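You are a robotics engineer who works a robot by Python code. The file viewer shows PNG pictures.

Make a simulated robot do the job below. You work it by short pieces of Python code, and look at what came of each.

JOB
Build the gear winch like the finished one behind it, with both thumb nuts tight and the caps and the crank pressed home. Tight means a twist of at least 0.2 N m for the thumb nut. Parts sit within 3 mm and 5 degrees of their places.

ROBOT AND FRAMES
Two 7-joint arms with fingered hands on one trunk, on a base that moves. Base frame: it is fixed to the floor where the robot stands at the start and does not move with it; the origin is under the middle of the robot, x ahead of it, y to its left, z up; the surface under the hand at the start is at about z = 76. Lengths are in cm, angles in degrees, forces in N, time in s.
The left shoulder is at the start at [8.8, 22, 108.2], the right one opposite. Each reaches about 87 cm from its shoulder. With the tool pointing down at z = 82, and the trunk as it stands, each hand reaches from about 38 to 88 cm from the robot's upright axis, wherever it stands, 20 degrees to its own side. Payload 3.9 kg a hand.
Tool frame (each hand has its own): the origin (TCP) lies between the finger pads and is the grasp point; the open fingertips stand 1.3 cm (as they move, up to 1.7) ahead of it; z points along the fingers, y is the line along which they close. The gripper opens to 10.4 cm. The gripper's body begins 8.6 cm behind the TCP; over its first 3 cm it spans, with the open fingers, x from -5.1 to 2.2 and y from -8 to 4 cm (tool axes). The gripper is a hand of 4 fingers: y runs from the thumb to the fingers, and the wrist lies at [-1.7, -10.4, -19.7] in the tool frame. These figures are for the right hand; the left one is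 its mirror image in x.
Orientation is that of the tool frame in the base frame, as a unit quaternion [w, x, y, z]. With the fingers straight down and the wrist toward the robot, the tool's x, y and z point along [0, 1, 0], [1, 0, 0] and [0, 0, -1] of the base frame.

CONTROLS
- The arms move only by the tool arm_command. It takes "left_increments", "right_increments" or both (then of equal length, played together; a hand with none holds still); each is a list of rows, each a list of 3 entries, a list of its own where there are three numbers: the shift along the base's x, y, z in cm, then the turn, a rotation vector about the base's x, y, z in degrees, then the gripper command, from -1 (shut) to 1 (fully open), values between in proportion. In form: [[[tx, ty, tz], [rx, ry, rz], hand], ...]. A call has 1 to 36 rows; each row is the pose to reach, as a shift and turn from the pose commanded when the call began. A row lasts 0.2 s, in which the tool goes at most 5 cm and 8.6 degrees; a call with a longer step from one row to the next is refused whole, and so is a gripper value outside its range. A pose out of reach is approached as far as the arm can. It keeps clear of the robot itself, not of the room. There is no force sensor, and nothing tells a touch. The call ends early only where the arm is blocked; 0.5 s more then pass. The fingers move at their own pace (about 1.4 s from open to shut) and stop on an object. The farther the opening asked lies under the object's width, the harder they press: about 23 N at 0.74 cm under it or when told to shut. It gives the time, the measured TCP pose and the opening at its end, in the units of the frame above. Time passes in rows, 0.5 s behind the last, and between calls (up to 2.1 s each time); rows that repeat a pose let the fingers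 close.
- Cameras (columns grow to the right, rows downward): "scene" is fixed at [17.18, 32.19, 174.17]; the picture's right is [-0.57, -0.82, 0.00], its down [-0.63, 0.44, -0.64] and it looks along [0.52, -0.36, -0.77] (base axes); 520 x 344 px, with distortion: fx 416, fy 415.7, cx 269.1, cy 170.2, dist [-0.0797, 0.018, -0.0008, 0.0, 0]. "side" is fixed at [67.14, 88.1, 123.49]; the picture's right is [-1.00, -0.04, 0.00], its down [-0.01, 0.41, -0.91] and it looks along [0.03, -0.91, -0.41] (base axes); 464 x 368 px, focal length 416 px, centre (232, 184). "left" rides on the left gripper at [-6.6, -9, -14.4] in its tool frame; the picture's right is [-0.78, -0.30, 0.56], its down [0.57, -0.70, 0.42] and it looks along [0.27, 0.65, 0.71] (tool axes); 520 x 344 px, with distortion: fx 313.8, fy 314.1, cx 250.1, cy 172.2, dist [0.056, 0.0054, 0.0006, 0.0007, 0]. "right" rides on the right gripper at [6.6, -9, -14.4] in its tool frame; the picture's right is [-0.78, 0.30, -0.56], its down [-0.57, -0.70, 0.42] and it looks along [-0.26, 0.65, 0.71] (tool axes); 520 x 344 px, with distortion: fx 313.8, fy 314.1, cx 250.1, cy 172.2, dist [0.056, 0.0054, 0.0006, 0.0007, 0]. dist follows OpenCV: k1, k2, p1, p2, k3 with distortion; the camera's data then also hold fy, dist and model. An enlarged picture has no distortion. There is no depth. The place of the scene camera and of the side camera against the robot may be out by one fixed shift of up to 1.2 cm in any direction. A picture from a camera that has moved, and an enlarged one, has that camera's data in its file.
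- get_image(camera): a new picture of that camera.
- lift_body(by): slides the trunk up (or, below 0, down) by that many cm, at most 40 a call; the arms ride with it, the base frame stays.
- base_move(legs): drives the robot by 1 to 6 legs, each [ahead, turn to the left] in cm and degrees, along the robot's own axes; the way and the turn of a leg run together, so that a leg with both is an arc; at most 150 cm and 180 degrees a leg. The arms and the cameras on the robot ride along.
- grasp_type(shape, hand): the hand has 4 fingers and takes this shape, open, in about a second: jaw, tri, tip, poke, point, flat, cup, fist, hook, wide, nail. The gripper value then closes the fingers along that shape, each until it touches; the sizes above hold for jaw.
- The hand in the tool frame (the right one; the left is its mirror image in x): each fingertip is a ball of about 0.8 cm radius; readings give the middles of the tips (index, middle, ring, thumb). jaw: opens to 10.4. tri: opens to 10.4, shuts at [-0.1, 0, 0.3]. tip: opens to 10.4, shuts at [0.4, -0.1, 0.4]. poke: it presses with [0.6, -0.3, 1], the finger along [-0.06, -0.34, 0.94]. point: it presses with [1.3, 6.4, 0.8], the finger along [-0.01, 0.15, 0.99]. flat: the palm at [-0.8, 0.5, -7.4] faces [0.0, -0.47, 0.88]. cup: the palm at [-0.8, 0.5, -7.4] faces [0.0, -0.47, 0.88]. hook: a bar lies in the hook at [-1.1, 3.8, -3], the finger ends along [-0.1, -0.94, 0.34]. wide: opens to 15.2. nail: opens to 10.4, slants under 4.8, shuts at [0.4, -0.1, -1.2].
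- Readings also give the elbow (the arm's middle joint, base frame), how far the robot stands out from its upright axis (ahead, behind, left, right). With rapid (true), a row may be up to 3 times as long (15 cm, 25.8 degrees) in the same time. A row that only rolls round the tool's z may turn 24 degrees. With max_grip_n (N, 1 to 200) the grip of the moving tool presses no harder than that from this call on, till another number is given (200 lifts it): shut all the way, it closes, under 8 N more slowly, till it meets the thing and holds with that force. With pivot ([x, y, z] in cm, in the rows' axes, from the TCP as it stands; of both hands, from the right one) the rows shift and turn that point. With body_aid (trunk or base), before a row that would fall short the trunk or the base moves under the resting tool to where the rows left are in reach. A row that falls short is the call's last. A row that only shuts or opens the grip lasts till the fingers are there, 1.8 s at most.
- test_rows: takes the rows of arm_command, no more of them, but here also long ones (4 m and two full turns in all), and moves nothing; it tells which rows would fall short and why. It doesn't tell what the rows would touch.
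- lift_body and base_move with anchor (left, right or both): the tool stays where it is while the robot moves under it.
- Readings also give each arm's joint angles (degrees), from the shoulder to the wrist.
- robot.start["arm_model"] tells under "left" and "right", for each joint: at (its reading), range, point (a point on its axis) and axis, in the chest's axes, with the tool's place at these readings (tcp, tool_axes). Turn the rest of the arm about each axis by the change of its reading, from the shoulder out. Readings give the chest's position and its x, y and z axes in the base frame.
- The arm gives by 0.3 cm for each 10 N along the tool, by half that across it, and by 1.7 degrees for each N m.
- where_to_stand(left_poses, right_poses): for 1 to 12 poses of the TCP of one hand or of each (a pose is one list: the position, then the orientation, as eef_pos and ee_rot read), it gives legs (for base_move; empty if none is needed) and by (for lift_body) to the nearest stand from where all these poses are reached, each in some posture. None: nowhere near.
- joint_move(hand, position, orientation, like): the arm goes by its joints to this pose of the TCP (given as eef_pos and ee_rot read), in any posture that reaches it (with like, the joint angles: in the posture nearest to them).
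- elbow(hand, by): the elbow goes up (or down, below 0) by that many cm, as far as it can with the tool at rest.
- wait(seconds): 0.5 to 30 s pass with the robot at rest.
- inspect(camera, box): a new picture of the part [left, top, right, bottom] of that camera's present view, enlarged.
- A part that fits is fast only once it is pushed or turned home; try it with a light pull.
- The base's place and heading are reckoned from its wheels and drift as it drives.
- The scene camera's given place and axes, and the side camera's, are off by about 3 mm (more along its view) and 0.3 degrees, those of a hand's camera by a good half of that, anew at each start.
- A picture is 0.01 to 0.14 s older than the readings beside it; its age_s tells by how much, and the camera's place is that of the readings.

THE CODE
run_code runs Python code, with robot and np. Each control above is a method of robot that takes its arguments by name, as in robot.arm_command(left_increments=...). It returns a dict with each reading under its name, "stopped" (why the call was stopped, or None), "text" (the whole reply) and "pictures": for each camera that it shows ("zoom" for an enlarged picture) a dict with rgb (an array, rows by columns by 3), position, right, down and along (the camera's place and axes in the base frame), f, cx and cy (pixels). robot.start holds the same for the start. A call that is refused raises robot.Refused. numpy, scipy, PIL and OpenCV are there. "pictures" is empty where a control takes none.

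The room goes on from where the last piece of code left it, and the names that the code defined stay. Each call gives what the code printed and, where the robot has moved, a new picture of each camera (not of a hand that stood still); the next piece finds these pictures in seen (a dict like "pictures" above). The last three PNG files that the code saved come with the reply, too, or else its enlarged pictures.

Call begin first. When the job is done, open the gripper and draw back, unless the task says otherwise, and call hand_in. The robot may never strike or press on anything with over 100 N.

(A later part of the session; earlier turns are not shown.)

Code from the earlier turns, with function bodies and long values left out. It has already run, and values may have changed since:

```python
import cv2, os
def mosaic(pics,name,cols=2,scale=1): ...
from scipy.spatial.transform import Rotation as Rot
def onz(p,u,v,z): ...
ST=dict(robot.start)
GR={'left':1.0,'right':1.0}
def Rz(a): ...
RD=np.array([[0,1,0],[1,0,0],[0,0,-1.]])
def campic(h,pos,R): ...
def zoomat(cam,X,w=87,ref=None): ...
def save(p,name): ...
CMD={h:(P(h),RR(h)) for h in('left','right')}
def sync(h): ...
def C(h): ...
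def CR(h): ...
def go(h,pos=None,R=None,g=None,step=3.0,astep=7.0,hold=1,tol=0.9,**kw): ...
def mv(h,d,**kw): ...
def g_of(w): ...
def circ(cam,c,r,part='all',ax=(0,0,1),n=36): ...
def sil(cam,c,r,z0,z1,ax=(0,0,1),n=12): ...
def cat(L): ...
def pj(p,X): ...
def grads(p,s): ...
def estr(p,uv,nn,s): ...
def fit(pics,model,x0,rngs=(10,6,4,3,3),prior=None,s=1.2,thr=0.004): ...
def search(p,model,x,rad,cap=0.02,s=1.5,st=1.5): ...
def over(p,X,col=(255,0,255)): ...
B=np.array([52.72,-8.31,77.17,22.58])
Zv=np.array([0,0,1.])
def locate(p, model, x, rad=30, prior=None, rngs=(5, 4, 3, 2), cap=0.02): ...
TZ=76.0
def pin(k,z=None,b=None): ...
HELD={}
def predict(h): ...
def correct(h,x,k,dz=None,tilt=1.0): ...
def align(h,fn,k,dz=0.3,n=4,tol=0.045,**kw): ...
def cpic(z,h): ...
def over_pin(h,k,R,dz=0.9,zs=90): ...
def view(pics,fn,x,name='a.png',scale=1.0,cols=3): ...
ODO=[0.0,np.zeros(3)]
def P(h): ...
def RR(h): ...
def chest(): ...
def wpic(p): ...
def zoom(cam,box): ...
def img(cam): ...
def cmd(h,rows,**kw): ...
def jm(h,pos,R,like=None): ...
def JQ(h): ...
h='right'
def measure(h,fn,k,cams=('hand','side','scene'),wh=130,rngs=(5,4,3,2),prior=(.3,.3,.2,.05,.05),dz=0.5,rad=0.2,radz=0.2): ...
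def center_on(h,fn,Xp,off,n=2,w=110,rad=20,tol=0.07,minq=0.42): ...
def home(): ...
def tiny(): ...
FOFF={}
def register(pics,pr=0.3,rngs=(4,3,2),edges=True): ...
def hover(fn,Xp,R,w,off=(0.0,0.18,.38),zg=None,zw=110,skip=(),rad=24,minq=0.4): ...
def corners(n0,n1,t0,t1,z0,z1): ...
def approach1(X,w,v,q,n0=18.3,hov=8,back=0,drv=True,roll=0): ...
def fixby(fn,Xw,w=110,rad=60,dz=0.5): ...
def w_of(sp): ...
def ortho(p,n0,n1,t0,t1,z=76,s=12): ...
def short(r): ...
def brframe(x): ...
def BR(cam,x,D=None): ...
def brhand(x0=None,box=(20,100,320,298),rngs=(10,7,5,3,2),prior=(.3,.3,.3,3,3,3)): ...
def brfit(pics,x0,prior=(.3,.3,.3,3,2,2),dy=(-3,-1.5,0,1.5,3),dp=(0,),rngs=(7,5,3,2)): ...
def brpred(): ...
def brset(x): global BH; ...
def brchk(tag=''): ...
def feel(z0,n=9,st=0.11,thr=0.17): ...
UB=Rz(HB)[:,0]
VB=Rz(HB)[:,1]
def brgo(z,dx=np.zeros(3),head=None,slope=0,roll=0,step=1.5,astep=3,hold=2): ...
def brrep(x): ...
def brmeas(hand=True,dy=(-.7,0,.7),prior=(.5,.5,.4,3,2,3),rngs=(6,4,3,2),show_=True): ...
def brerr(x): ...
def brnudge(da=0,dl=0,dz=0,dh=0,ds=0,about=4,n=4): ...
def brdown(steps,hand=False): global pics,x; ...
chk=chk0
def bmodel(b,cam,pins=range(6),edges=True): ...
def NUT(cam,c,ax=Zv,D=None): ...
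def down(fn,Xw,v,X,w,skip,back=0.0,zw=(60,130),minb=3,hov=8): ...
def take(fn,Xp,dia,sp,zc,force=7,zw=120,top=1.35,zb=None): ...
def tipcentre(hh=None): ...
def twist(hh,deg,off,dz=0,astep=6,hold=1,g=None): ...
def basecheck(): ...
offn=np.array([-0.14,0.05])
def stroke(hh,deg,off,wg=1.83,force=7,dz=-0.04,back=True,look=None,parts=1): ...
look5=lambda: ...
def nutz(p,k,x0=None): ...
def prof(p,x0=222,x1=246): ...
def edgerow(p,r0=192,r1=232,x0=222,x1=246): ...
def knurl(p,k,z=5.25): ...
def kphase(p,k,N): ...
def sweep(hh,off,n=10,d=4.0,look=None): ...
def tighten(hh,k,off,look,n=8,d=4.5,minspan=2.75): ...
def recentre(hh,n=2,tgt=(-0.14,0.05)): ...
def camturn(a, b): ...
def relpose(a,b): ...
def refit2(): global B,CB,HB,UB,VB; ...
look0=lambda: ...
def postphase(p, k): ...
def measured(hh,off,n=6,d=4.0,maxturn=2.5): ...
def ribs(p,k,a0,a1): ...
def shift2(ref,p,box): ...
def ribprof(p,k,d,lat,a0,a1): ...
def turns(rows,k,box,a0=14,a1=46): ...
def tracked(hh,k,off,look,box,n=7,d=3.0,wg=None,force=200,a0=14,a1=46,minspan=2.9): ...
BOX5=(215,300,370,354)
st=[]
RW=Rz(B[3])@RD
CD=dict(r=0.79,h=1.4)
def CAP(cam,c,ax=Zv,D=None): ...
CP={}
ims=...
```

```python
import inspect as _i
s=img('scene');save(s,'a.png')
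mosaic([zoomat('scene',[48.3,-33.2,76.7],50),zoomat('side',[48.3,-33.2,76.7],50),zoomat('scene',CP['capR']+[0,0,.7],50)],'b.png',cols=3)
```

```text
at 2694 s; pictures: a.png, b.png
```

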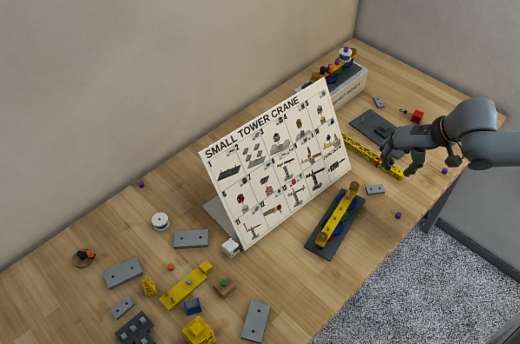

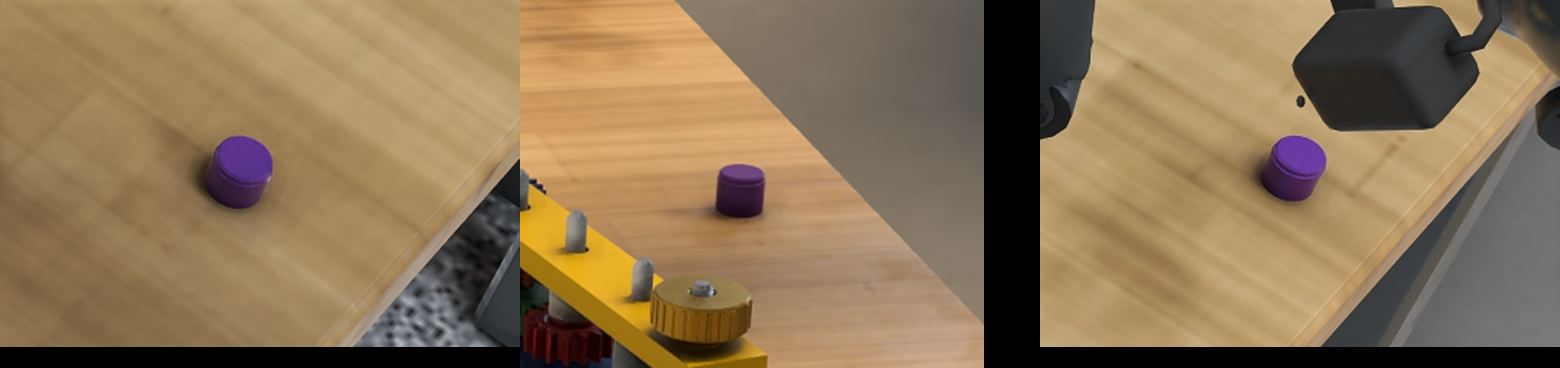

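View /workdir/runs/start0/ref1.png

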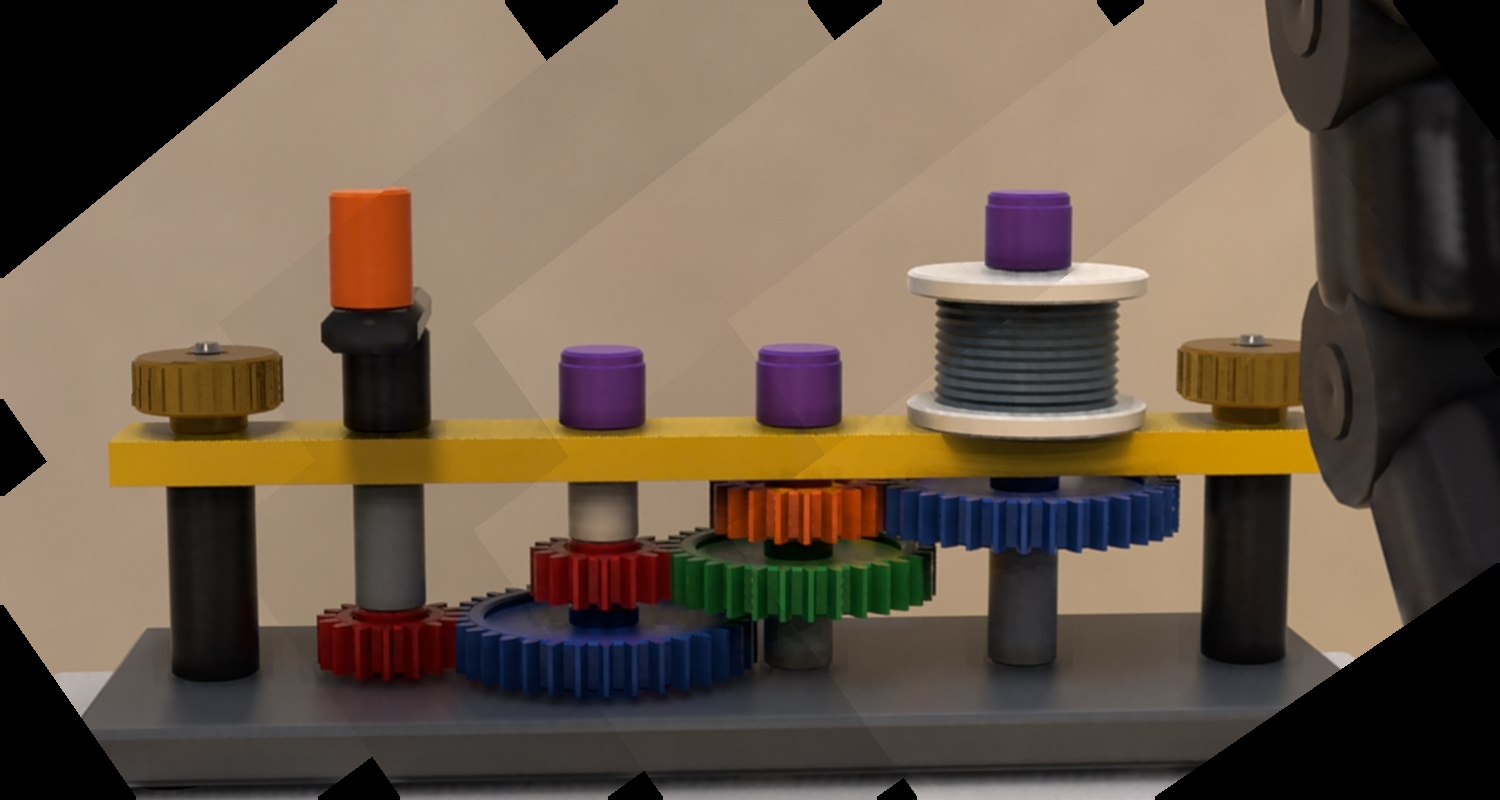

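```python
CD['h']=1.32
ps=[zoomat('scene',[48.3,-33.2,76.7],50),zoomat('side',[48.3,-33.2,76.7],50)]
x,q=locate(ps[1],lambda x,p:CAP(p['position'],np.array([x[0],x[1],76.]),Zv),[48.3,-33.2],40);print(x,q)
x,q=locate(ps[0],lambda x,p:CAP(p['position'],np.array([x[0],x[1],76.]),Zv),[48.3,-33.2],40);print(x,q)
x,q=fit(ps,lambda x,p:CAP(p['position'],np.array(x),Zv),np.r_[x,76.],rngs=(8,5,3,2));print(x,q)
mosaic([over(p,CAP(p['position'],x,Zv)[0]) for p in ps],'a.png')
mosaic([zoomat('side',pin(2.5 if False else 3,3),130),zoomat('scene',pin(3,3),130)],'b.png',scale=1.5)
print(CD,B,[pin(k) for k in range(6)],UB,VB,RW)
```

```text
[ 48.51 -32.74] [76]
[ 48.57 -32.99] [67]
[ 48.6  -33.04  75.92] [69, 19]
{'r': 0.79, 'h': 1.32} [53.   -8.59 77.17 23.  ] [array([53.  , -8.59, 83.17]), array([ 54.25, -11.53,  82.67]), array([ 55.77, -15.12,  82.67]), array([ 57.18, -18.44,  82.67]), array([ 58.82, -22.3 ,  85.57]), array([ 60.46, -26.17,  83.17])] [ 0.39 -0.92 -0.  ] [0.92 0.39 0.  ] [[-0.39  0.92  0.  ]
 [ 0.92  0.39  0.  ]
 [ 0.    0.   -1.  ]]
at 2694 s; pictures: a.png, b.png
```

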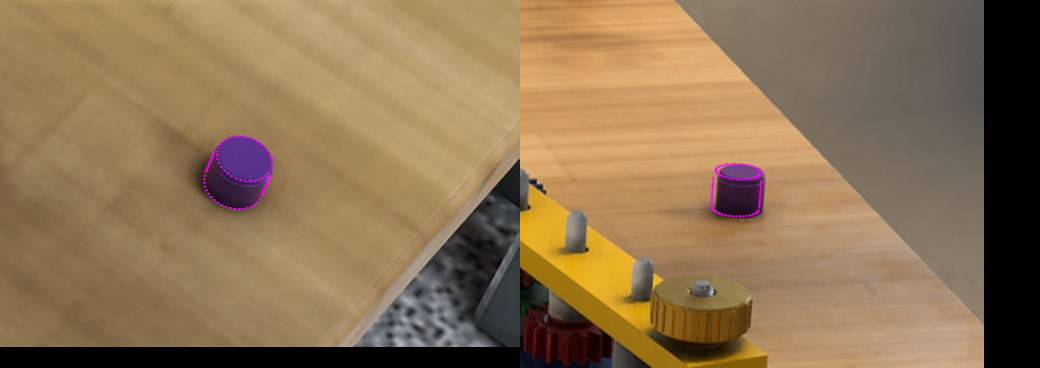

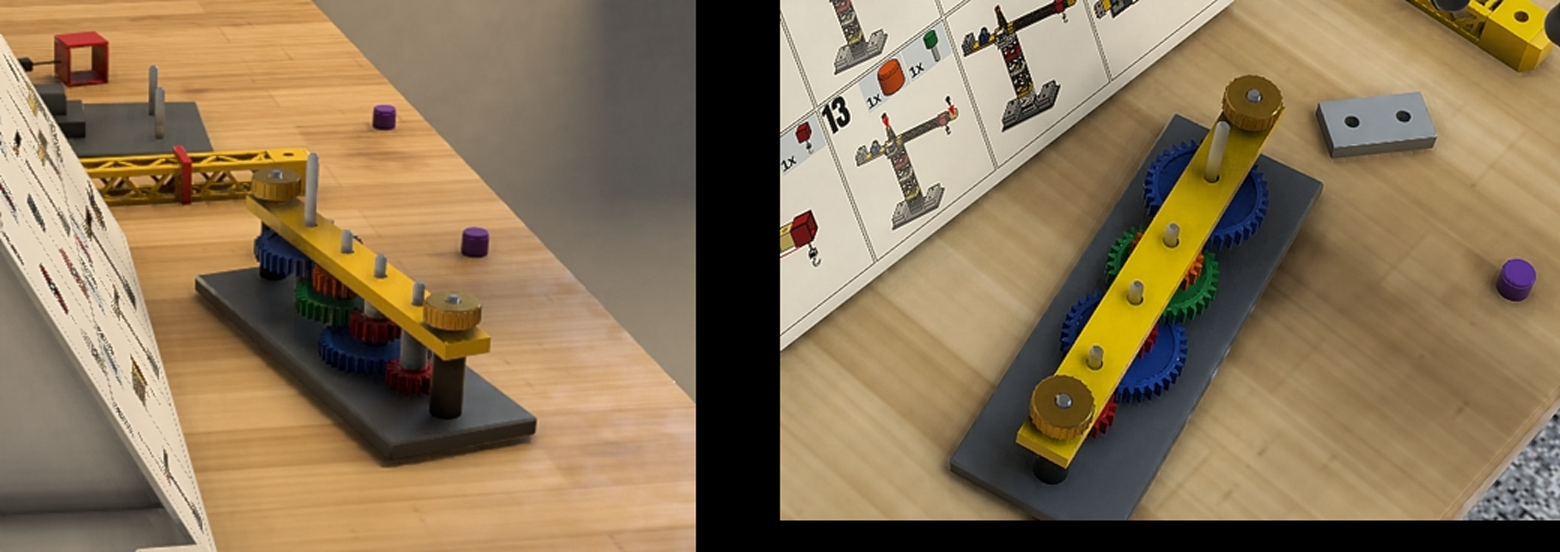

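```python
CP['cap2']=np.array([48.55,-32.9,76.])
print(JQ(h),P(h),GR[h],chest()[0])
go(h,[49,-31,90],RW,g=g_of(2.8))
Xp,os_=hover(CAP,CP['cap2'],RW,2.8,zg=77.8,skip=('cap2',),zw=100)
mosaic(os_+[zoomat('side',Xp+[0,0,1],45)],'a.png',cols=3);print(JQ(h),P(h),C(h),ST['right_fingertips'])
```

```text
[  5.   84.9 -25.6 130.4  53.1 -44.6  32.8] [ 50.57 -27.14  99.71] -0.46153846153846156 [  0.74   0.18 129.29]
 seen [ 0.08 -0.3 ] [54]
 clear (57.8, 7.2, 'winch', 14.6)
 part [ 48.37 -32.96] [29] off [ 0.32 -0.14]
Traceback (most recent call last):
  File "code235", line 5, in <module>
    Xp,os_=hover(CAP,CP['cap2'],RW,2.8,zg=77.8,skip=('cap2',),zw=100)
           ~~~~~^^^^^^^^^^^^^^^^^^^^^^^^^^^^^^^^^^^^^^^^^^^^^^^^^^^^^
  File "code120", line 10, in hover
    Xp,o1=center_on(h,fn,Xp,off,w=zw,rad=rad,minq=minq);return Xp,[o0,o1]
          ~~~~~~~~~^^^^^^^^^^^^^^^^^^^^^^^^^^^^^^^^^^^^
  File "code86", line 8, in center_on
    if q[0]<minq*len(M): save(over(zc,M),'a.png');raise Short('poor match')
                                                  ^^^^^^^^^^^^^^^^^^^^^^^^^
Short: poor match
at 2700 s; pictures: scene, right, side, a.png
```

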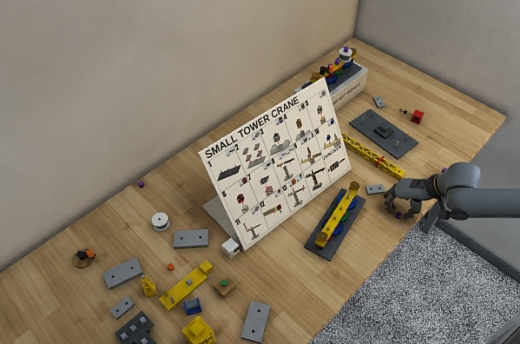

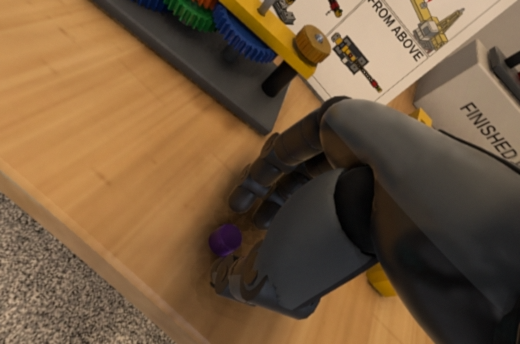

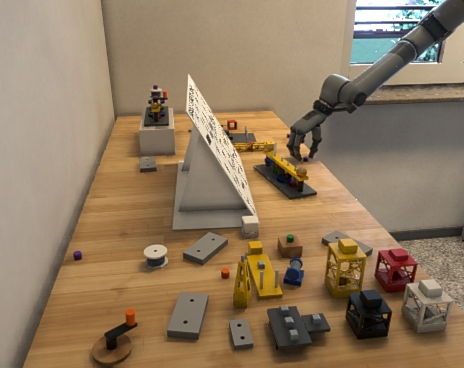

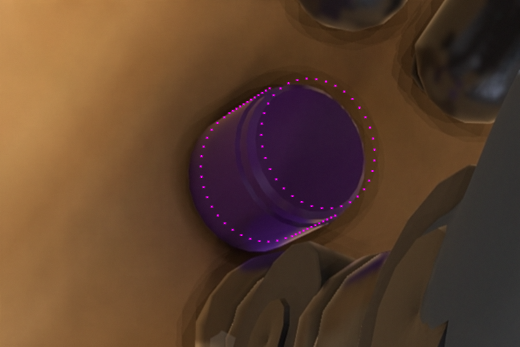

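```python
def purp(p):
    I=cv2.GaussianBlur(p['rgb'].astype(np.float32),(0,0),1.0);m=(I[...,2]-I[...,1])/(I[...,2]+I[...,1]+12)
    g=np.clip((m-0.02)/0.34,0,1)*200+20;q=dict(p);q['rgb']=np.repeat(g[...,None],3,2).astype(np.uint8)
    for k in list(q):
        if k not in('rgb','position','right','down','along','f','cx','cy','fy','dist','model'): del q[k]
    return q
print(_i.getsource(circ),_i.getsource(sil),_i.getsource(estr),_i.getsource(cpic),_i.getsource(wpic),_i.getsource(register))
zs=[zoomat(h,[48.55,-33.05,76.7],87),zoomat('side',[48.55,-33.05,76.7],40),zoomat('scene',[48.55,-33.05,76.7],40)]
print(zs[0].keys())
mosaic(zs+[purp(z) for z in zs],'a.png',cols=3)
```

```text
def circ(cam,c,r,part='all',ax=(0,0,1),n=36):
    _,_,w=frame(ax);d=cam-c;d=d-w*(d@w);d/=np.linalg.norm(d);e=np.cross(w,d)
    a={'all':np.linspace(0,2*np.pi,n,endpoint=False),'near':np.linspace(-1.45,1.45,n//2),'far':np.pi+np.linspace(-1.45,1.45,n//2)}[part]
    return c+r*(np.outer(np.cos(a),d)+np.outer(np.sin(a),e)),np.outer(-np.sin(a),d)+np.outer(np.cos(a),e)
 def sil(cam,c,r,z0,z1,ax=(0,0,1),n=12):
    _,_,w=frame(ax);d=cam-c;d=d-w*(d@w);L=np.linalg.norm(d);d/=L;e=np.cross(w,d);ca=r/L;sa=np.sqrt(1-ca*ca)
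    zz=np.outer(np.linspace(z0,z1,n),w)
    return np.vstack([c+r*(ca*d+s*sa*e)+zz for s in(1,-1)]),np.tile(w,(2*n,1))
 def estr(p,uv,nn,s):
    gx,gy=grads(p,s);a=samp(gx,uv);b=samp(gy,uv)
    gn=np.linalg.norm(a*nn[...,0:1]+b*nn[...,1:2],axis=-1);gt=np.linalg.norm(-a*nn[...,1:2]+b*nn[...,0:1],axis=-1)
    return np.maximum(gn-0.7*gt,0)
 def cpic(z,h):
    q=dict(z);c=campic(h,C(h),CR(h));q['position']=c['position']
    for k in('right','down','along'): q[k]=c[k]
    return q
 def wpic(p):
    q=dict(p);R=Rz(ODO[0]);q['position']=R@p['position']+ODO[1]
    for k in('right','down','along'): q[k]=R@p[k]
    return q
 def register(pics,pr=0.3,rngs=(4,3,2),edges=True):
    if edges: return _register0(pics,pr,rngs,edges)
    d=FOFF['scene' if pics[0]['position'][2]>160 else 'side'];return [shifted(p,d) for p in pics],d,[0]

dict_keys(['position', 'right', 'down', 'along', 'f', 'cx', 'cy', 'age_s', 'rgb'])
at 2700 s; pictures: a.png
```

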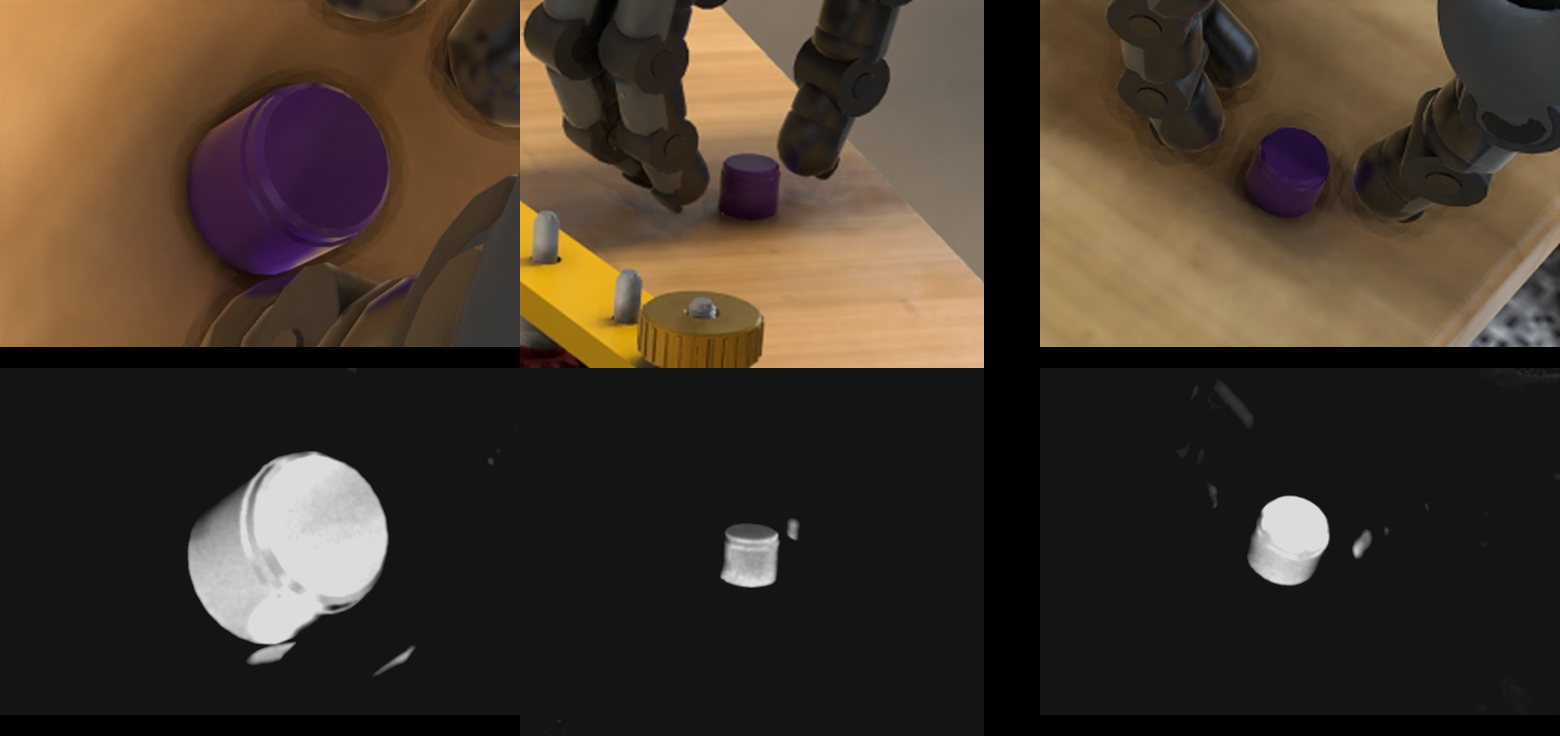

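```python
def CAP(cam,c,ax=Zv,D=None):
    D=D or CD;c=np.array(c,float);ax=np.array(ax,float)/np.linalg.norm(ax);r,H=D['r'],D['h']
    return cat([sil(cam,c,r,0.08,H-0.36,ax,n=14),circ(cam,c+ax*0.03,r-0.01,'near',ax,n=44),circ(cam,c+ax*H,D['rt'],'all',ax,n=40)])
CD['rt']=0.7
z=zs[0];pz=purp(z)
x,q=locate(pz,lambda x,p:CAP(p['position'],np.array([x[0],x[1],76.]),Zv),[48.55,-33.05],40);print(x,q)
y,q=fit([z],lambda x,p:CAP(p['position'],np.array([x[0],x[1],76.]),Zv,dict(r=x[2],h=x[3],rt=x[4])),np.r_[x,.79,1.32,.7],rngs=(8,5,3,2));print(y,q)
D_=dict(r=y[2],h=y[3],rt=y[4])
mosaic([over(z,CAP(z['position'],np.r_[x,76],Zv)[0]),over(z,CAP(z['position'],np.r_[y[:2],76],Zv,D_)[0])],'a.png',scale=1.4)
```

```text
[ 48.59 -33.21] [33]
[ 48.6  -33.19   0.8    1.37   0.68] [89]
at 2700 s; pictures: a.png
```

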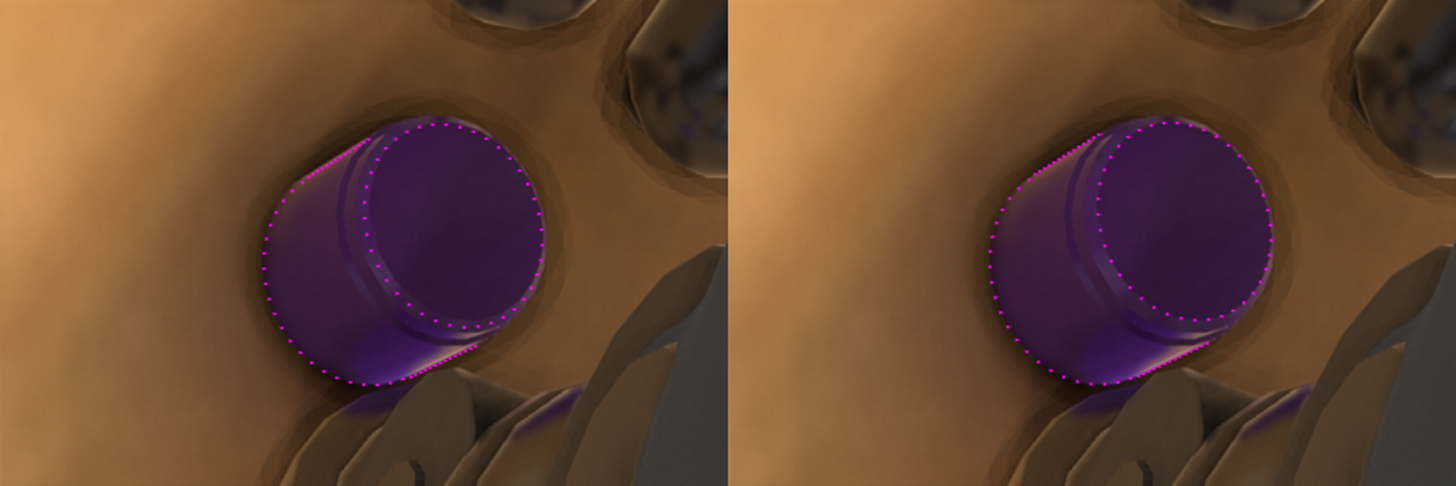

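```python
CD.update(r=0.8,h=1.38,rt=0.68)
MODE={'purp':True}
def locate(p,model,x,rad=30,prior=None,rngs=(5,4,3,2),cap=0.02):
    x=np.array(x,float);ps=purp(p) if MODE['purp'] else p
    d,s_=search(ps,model,x,rad,cap if not MODE['purp'] else 0.06);X=model(x,p)[0].mean(0);u,v=pj(p,X[None])[0]
    x[:2]+=(onz(p,u+d[0],v+d[1],X[2])-X)[:2]
    return fit([p],model,x,rngs=rngs,prior=prior)
Xp,o1=center_on(h,CAP,np.array([48.6,-33.19,76.]),(0.0,0.18,.38),w=100,rad=24)
feel(77.6,n=6,st=0.1,thr=0.15)
print(P(h),C(h))
mosaic([o1,zoomat('side',Xp+[0,0,1],40)],'a.png',cols=2)
```

```text
part [ 48.43 -32.98] [36] off [ 0.28 -0.09]
Traceback (most recent call last):
  File "code238", line 9, in <module>
    Xp,o1=center_on(h,CAP,np.array([48.6,-33.19,76.]),(0.0,0.18,.38),w=100,rad=24)
          ~~~~~~~~~^^^^^^^^^^^^^^^^^^^^^^^^^^^^^^^^^^^^^^^^^^^^^^^^^^^^^^^^^^^^^^^
  File "code86", line 8, in center_on
    if q[0]<minq*len(M): save(over(zc,M),'a.png');raise Short('poor match')
                                                  ^^^^^^^^^^^^^^^^^^^^^^^^^
Short: poor match
at 2700 s; pictures: a.png
```

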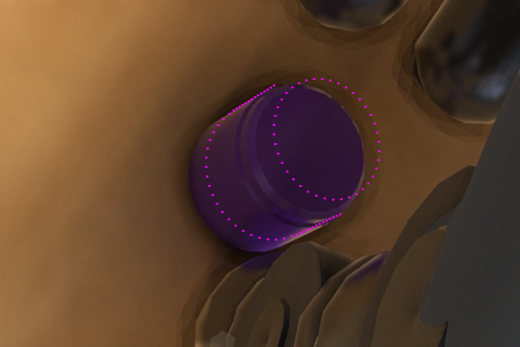

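```python
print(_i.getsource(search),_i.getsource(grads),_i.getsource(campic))
print(P(h),C(h),np.degrees(Rot.from_matrix(RR(h)@CR(h).T).as_rotvec()))
z=zoomat(h,[48.6,-33.19,76.6],100);zc=cpic(z,h);print(z['position'],zc['position'],z['along'],zc['along']);print(center_on.__globals__ is globals(), center_on.__globals__['locate'] is locate)
tiny()
```

```text
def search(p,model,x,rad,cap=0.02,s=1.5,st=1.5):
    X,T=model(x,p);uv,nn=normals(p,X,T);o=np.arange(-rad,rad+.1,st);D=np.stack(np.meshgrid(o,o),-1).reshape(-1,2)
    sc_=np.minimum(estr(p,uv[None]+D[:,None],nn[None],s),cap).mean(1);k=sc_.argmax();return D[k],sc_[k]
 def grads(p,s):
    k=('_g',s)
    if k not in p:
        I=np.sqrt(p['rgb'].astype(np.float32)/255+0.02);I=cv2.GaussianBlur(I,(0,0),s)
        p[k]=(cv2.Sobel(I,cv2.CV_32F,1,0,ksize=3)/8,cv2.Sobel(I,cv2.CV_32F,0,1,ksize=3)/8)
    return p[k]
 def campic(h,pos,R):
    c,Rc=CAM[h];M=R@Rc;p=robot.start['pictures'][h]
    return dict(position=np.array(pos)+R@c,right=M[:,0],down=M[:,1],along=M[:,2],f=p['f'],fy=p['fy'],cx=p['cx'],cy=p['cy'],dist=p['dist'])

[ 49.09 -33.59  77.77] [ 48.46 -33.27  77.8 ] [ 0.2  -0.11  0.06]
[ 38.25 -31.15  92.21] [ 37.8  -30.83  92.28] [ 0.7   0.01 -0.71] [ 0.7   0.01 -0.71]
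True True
at 2700 s; pictures: t.png
```

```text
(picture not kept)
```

```python
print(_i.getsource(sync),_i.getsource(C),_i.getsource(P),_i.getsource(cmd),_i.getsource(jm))
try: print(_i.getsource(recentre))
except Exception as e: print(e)
print(ODO,CMD[h]);tiny()
```

```text
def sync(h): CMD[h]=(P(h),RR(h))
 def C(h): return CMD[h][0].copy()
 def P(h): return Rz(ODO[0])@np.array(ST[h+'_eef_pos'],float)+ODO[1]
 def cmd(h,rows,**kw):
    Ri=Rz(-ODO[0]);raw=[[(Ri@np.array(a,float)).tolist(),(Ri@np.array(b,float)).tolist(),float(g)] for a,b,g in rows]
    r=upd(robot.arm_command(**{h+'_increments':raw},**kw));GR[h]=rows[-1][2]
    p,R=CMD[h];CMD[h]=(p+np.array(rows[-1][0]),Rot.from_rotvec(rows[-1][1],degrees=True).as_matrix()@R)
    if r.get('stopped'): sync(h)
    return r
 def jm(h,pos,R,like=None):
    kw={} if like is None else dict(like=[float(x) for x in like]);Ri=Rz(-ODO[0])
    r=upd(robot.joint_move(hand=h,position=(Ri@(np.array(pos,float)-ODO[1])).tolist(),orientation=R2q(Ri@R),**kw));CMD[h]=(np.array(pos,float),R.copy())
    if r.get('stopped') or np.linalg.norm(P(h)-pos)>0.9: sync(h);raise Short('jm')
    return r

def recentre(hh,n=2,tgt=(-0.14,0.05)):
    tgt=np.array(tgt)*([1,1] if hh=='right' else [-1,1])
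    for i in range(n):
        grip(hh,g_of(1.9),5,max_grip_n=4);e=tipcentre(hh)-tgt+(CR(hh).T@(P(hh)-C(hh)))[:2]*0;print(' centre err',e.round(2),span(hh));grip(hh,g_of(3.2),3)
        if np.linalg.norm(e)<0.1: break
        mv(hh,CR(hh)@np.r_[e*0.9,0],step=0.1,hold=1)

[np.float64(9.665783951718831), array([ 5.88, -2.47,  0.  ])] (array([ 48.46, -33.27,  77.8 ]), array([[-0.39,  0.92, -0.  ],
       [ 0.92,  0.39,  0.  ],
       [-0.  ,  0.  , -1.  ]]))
at 2700 s; pictures: t.png
```

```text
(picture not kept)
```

```python
mv(h,[0,0,12],step=2)
jm(h,np.array([48.6,-33,90.]),RW,[19,44,-48,105,16,-54,46]);print(P(h),C(h),JQ(h))
L=[]
for i in range(3):
    mv(h,[0,0,-1],hold=2);L.append(P(h)-C(h))
print(np.array(L))
Xp,os_=hover(CAP,np.array([48.6,-33.15,76]),RW,2.8,zg=77.8,skip=('cap2',),zw=100)
mosaic(os_+[zoomat('side',Xp+[0,0,1],45)],'a.png',cols=3);print(JQ(h),P(h),C(h),ST['right_fingertips'])
```

```text
[ 48.57 -32.85  89.99] [ 48.6 -33.   90. ] [-10.6  69.7 -18.  119.6  49.8 -40.4  13.5]
[[ 0.1   0.07  0.06]
 [ 0.01  0.03 -0.07]
 [ 0.04 -0.1  -0.04]]
 seen [-0.01  0.03] [83]
 clear (58.4, 7.3, 'winch', 14.8)
 part [ 48.88 -33.27] [87] off [-0.25  0.21]
 part [ 48.8  -33.19] [85] off [ 0.1  -0.05]
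 part [ 48.88 -33.19] [89] off [-0.    0.06]
[ -5.2  56.4 -29.9 100.9  43.1 -30.9   6. ] [ 48.57 -33.37  77.69] [ 48.66 -33.29  77.8 ] [[0.91, 2.21, 0.42], [-1.03, 2.09, 0.39], [-3.04, -0.69, -5.42], [0.0, -2.19, 0.3]]
at 2709 s; pictures: scene, right, side, a.png
```

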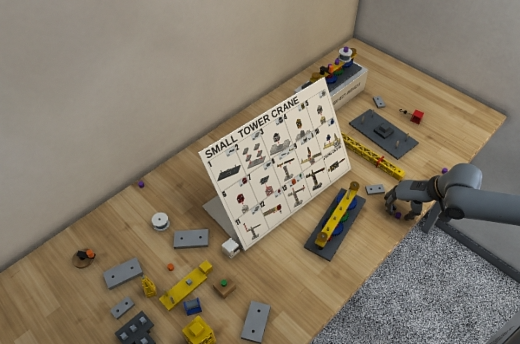

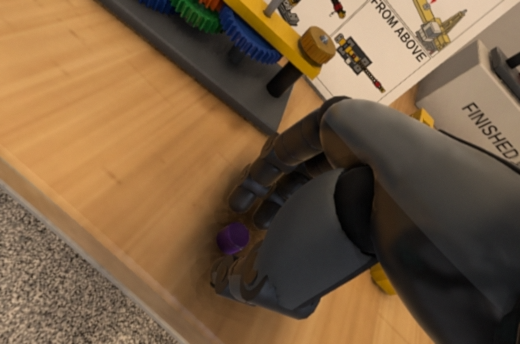

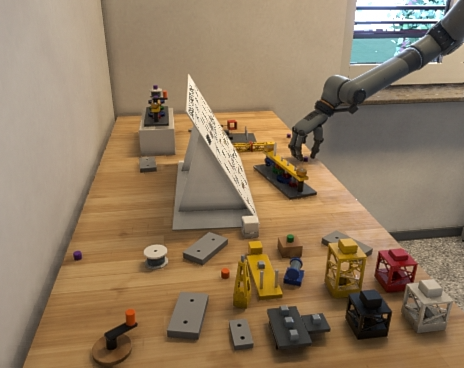

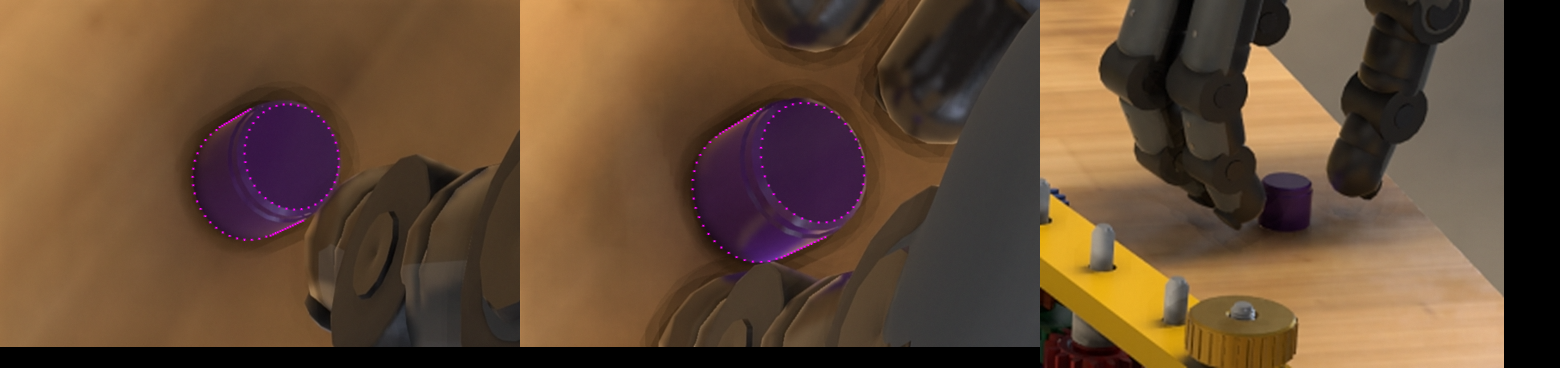

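```python
feel(77.65,n=6,st=0.1,thr=0.15)
zc=max(C(h)[2]+0.22,77.3);print('zc',zc)
take(CAP,Xp,1.6,2.12,zc,force=7,zw=100,top=1.38)
print(HELD[h])
```

```text
feel [-0.01  0.03 -0.16] [[77.55, 0.03], [77.45, -0.16], [77.35, -0.08], [77.25, -0.0], [77.15, 0.18]]
zc 77.37000000000003
 z 77.37 77.37 span 2.43 [[0.84, 1.3, 0.32], [-1.11, 1.2, 0.29], [-2.98, -0.74, -6.1], [-0.05, -1.18, 0.16]]
 span 2.33 [[0.84, 1.3, 0.32], [-1.11, 1.0, 0.23], [-3.07, -0.49, -6.41], [-0.05, -1.18, 0.16]]
 in hand moved [ 0.17 -0.05] [46]
(array([-0.11,  0.38,  1.37]), array([ 0.,  0., -1.]))
at 2718 s; pictures: scene, right, side, a.png
```

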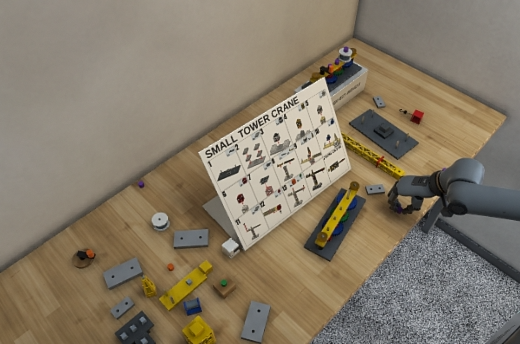

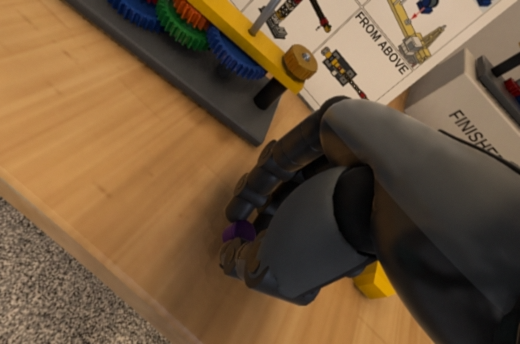

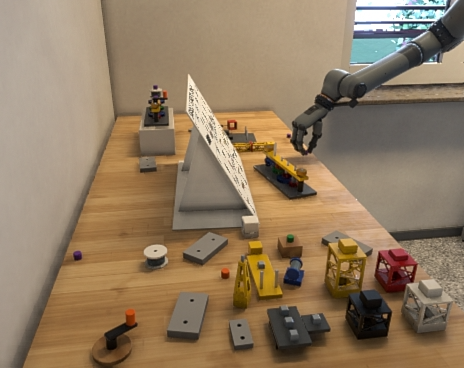

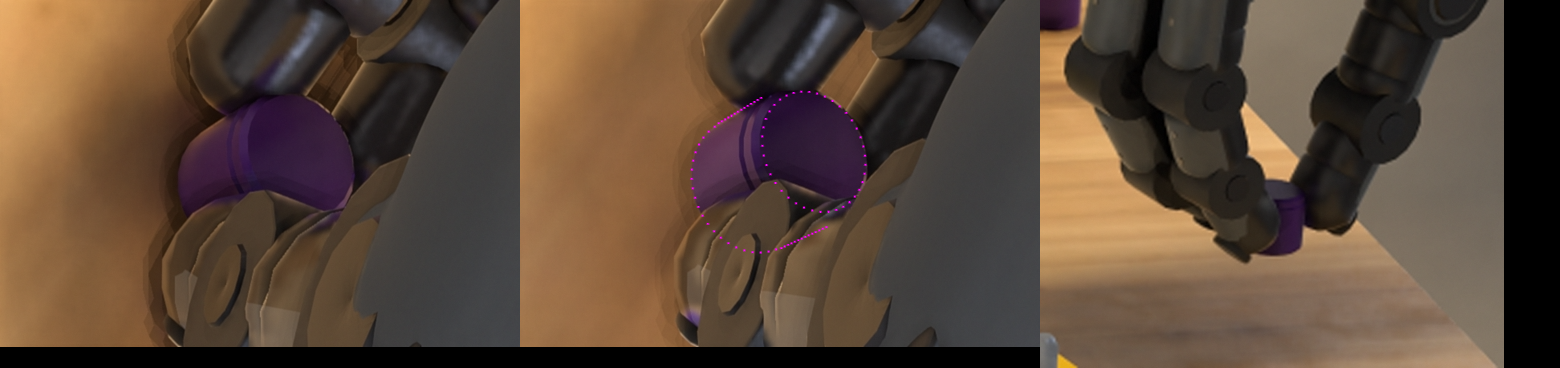

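```python
kwf=dict(cams=('side','scene'),prior=(.3,.3,.2,.04,.04))
mv(h,[0,0,6],step=1.5);chk()
over_pin(h,3,RW);chk()
x0=predict(h)
ps=[zoomat(h,x0[:3]+[0,0,0],100),zoomat('side',x0[:3],40),zoomat('scene',x0[:3],45)]
mosaic([over(p,cat([CAP(p['position'],x0[:3],Zv),bmodel(B,p['position'])])[0]) for p in ps]+ps,'a.png',cols=3);print(JQ(h),P(h),C(h))
```

```text
ok  (0, 0, 0.87) 2.33; ok  (-3, -3, 0.44) 2.35;[ 13.5  44.  -38.7 102.9  28.7 -49.9  23.5] [ 56.75 -18.49  84.93] [ 56.79 -18.48  84.94]
at 2723 s; pictures: scene, right, side, a.png
```

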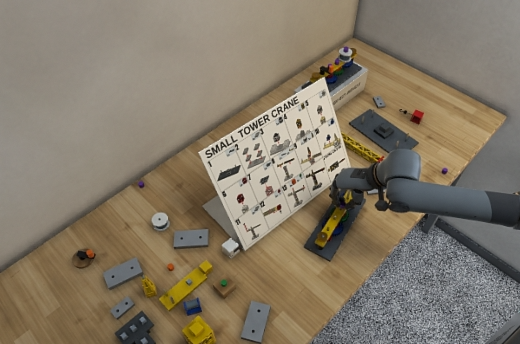

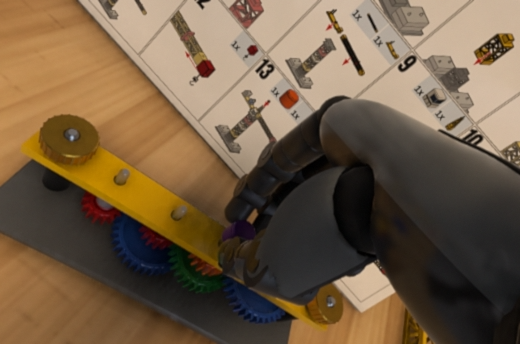

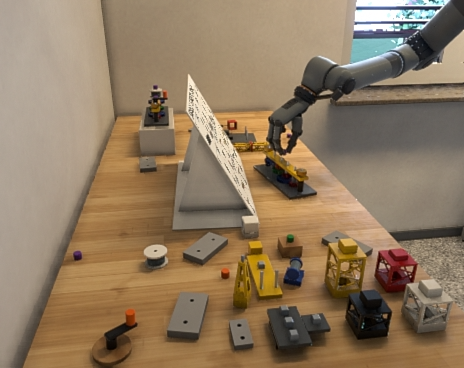

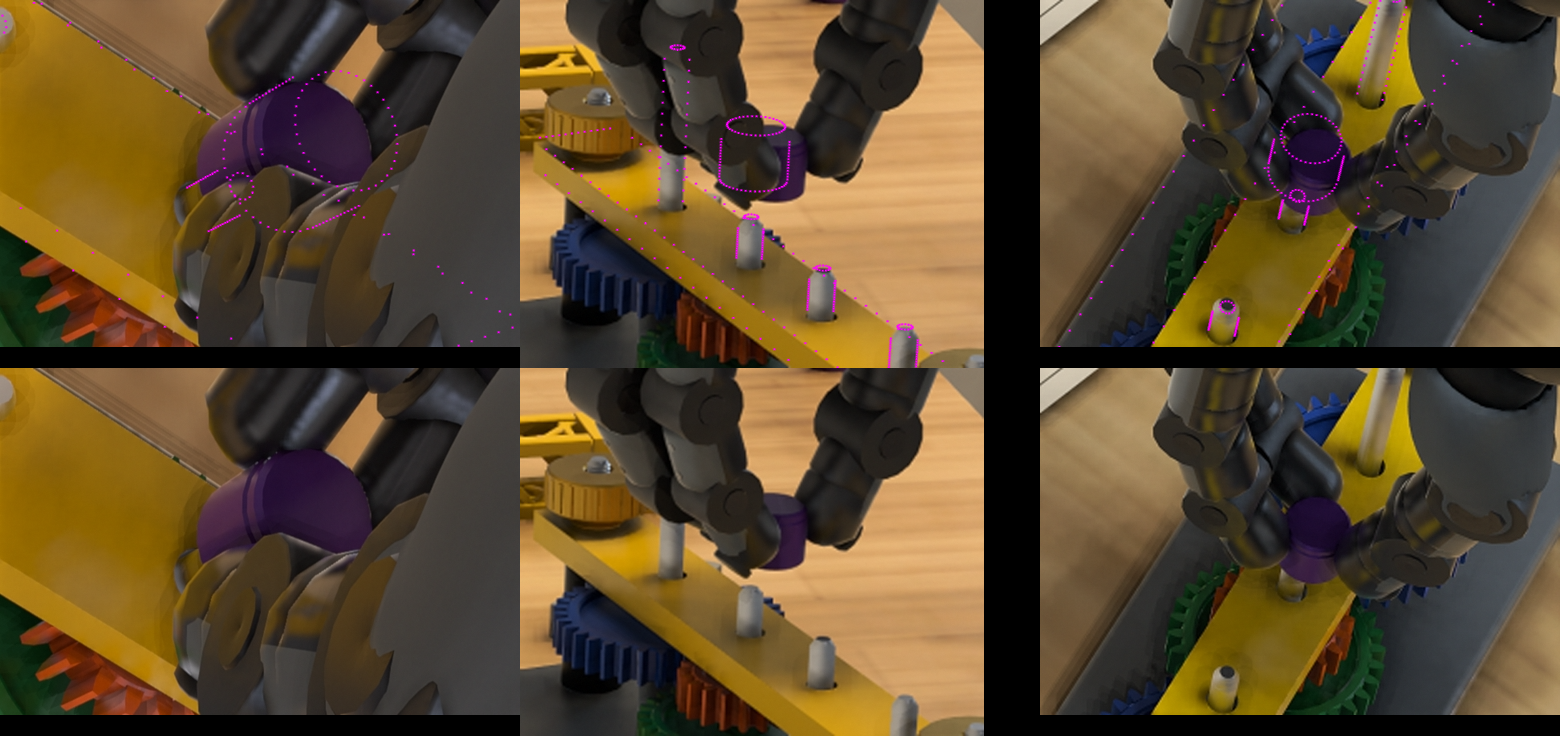

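```python
z=zoomat(h,x0[:3],100);zc=cpic(z,h);print(z['position']-zc['position'],z['along']-zc['along'],FOFF)
x,pics=measure(h,CAP,3,rad=0.55,radz=0.35,**kwf)
z1=zoomat(h,x[:3]+[0,0,.3],100);z3=zoom(h,[10,100,290,285]);(a1,a3),d,q=register([z1,z3]);print(d,q)
view(pics+[a1,a3],CAP,x,cols=2,scale=1.4)
```

```text
[-0.28  0.02 -0.2 ] [0. 0. 0.] {'scene': array([ 0.08, -0.07, -0.01]), 'side': array([-0.  ,  0.01, -0.06])}
part-pin [-0.38  0.12  0.78] tilt [-1.6  1.9] inl [53, 72] 
[-0.04 -0.02  0.09] [38, 152]
at 2723 s; pictures: a.png
```

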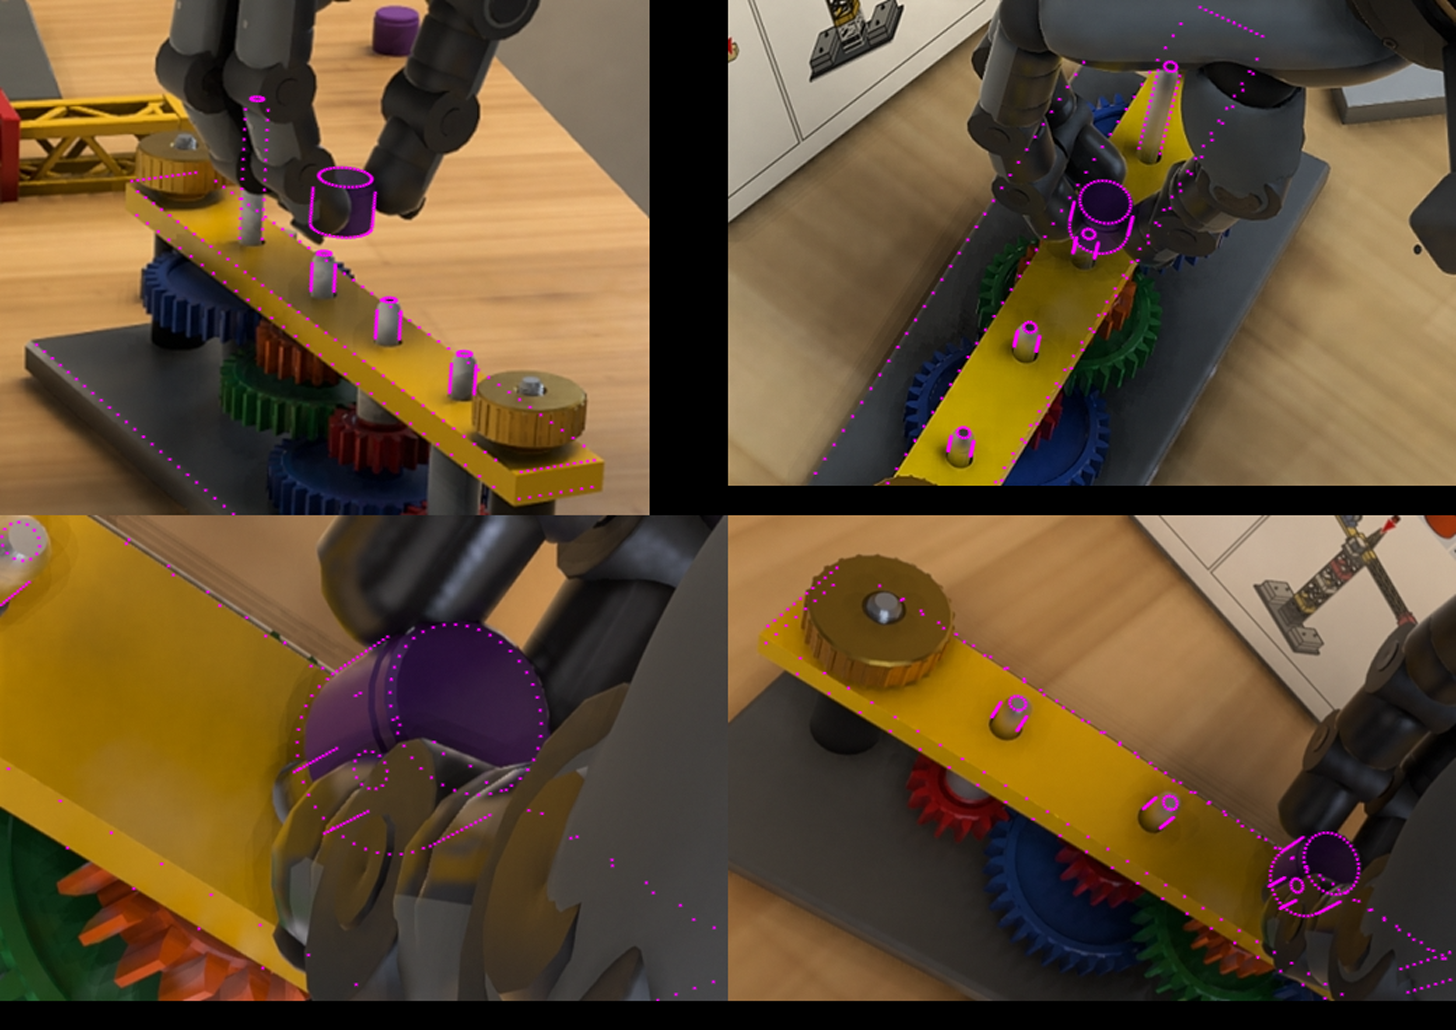

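```python
kw3=dict(prior=(.3,.3,.2,.03,.03),wh=100)
correct(h,x,3,0.35,tilt=0)
x,pics=align(h,CAP,3,dz=0.3,n=3,**kw3)
mosaic([over(p,cat([CAP(p['position'],x[:3],np.r_[x[3:5],1]),bmodel(B,p['position'])])[0]) for p in pics]+[zoomat('side',pin(3),24),zoomat('scene',pin(3),28)],'a.png',cols=3)
```

```text
part-pin [ 0.06 -0.09  0.36] tilt [-1.4  1.1] inl [22, 53, 50] 
part-pin [0.05 0.02 0.31] tilt [0.5 0.3] inl [22, 54, 39] 
part-pin [0.02 0.03 0.4 ] tilt [0.2 0.4] inl [42, 47, 43]
at 2725 s; pictures: scene, right, side, a.png
```

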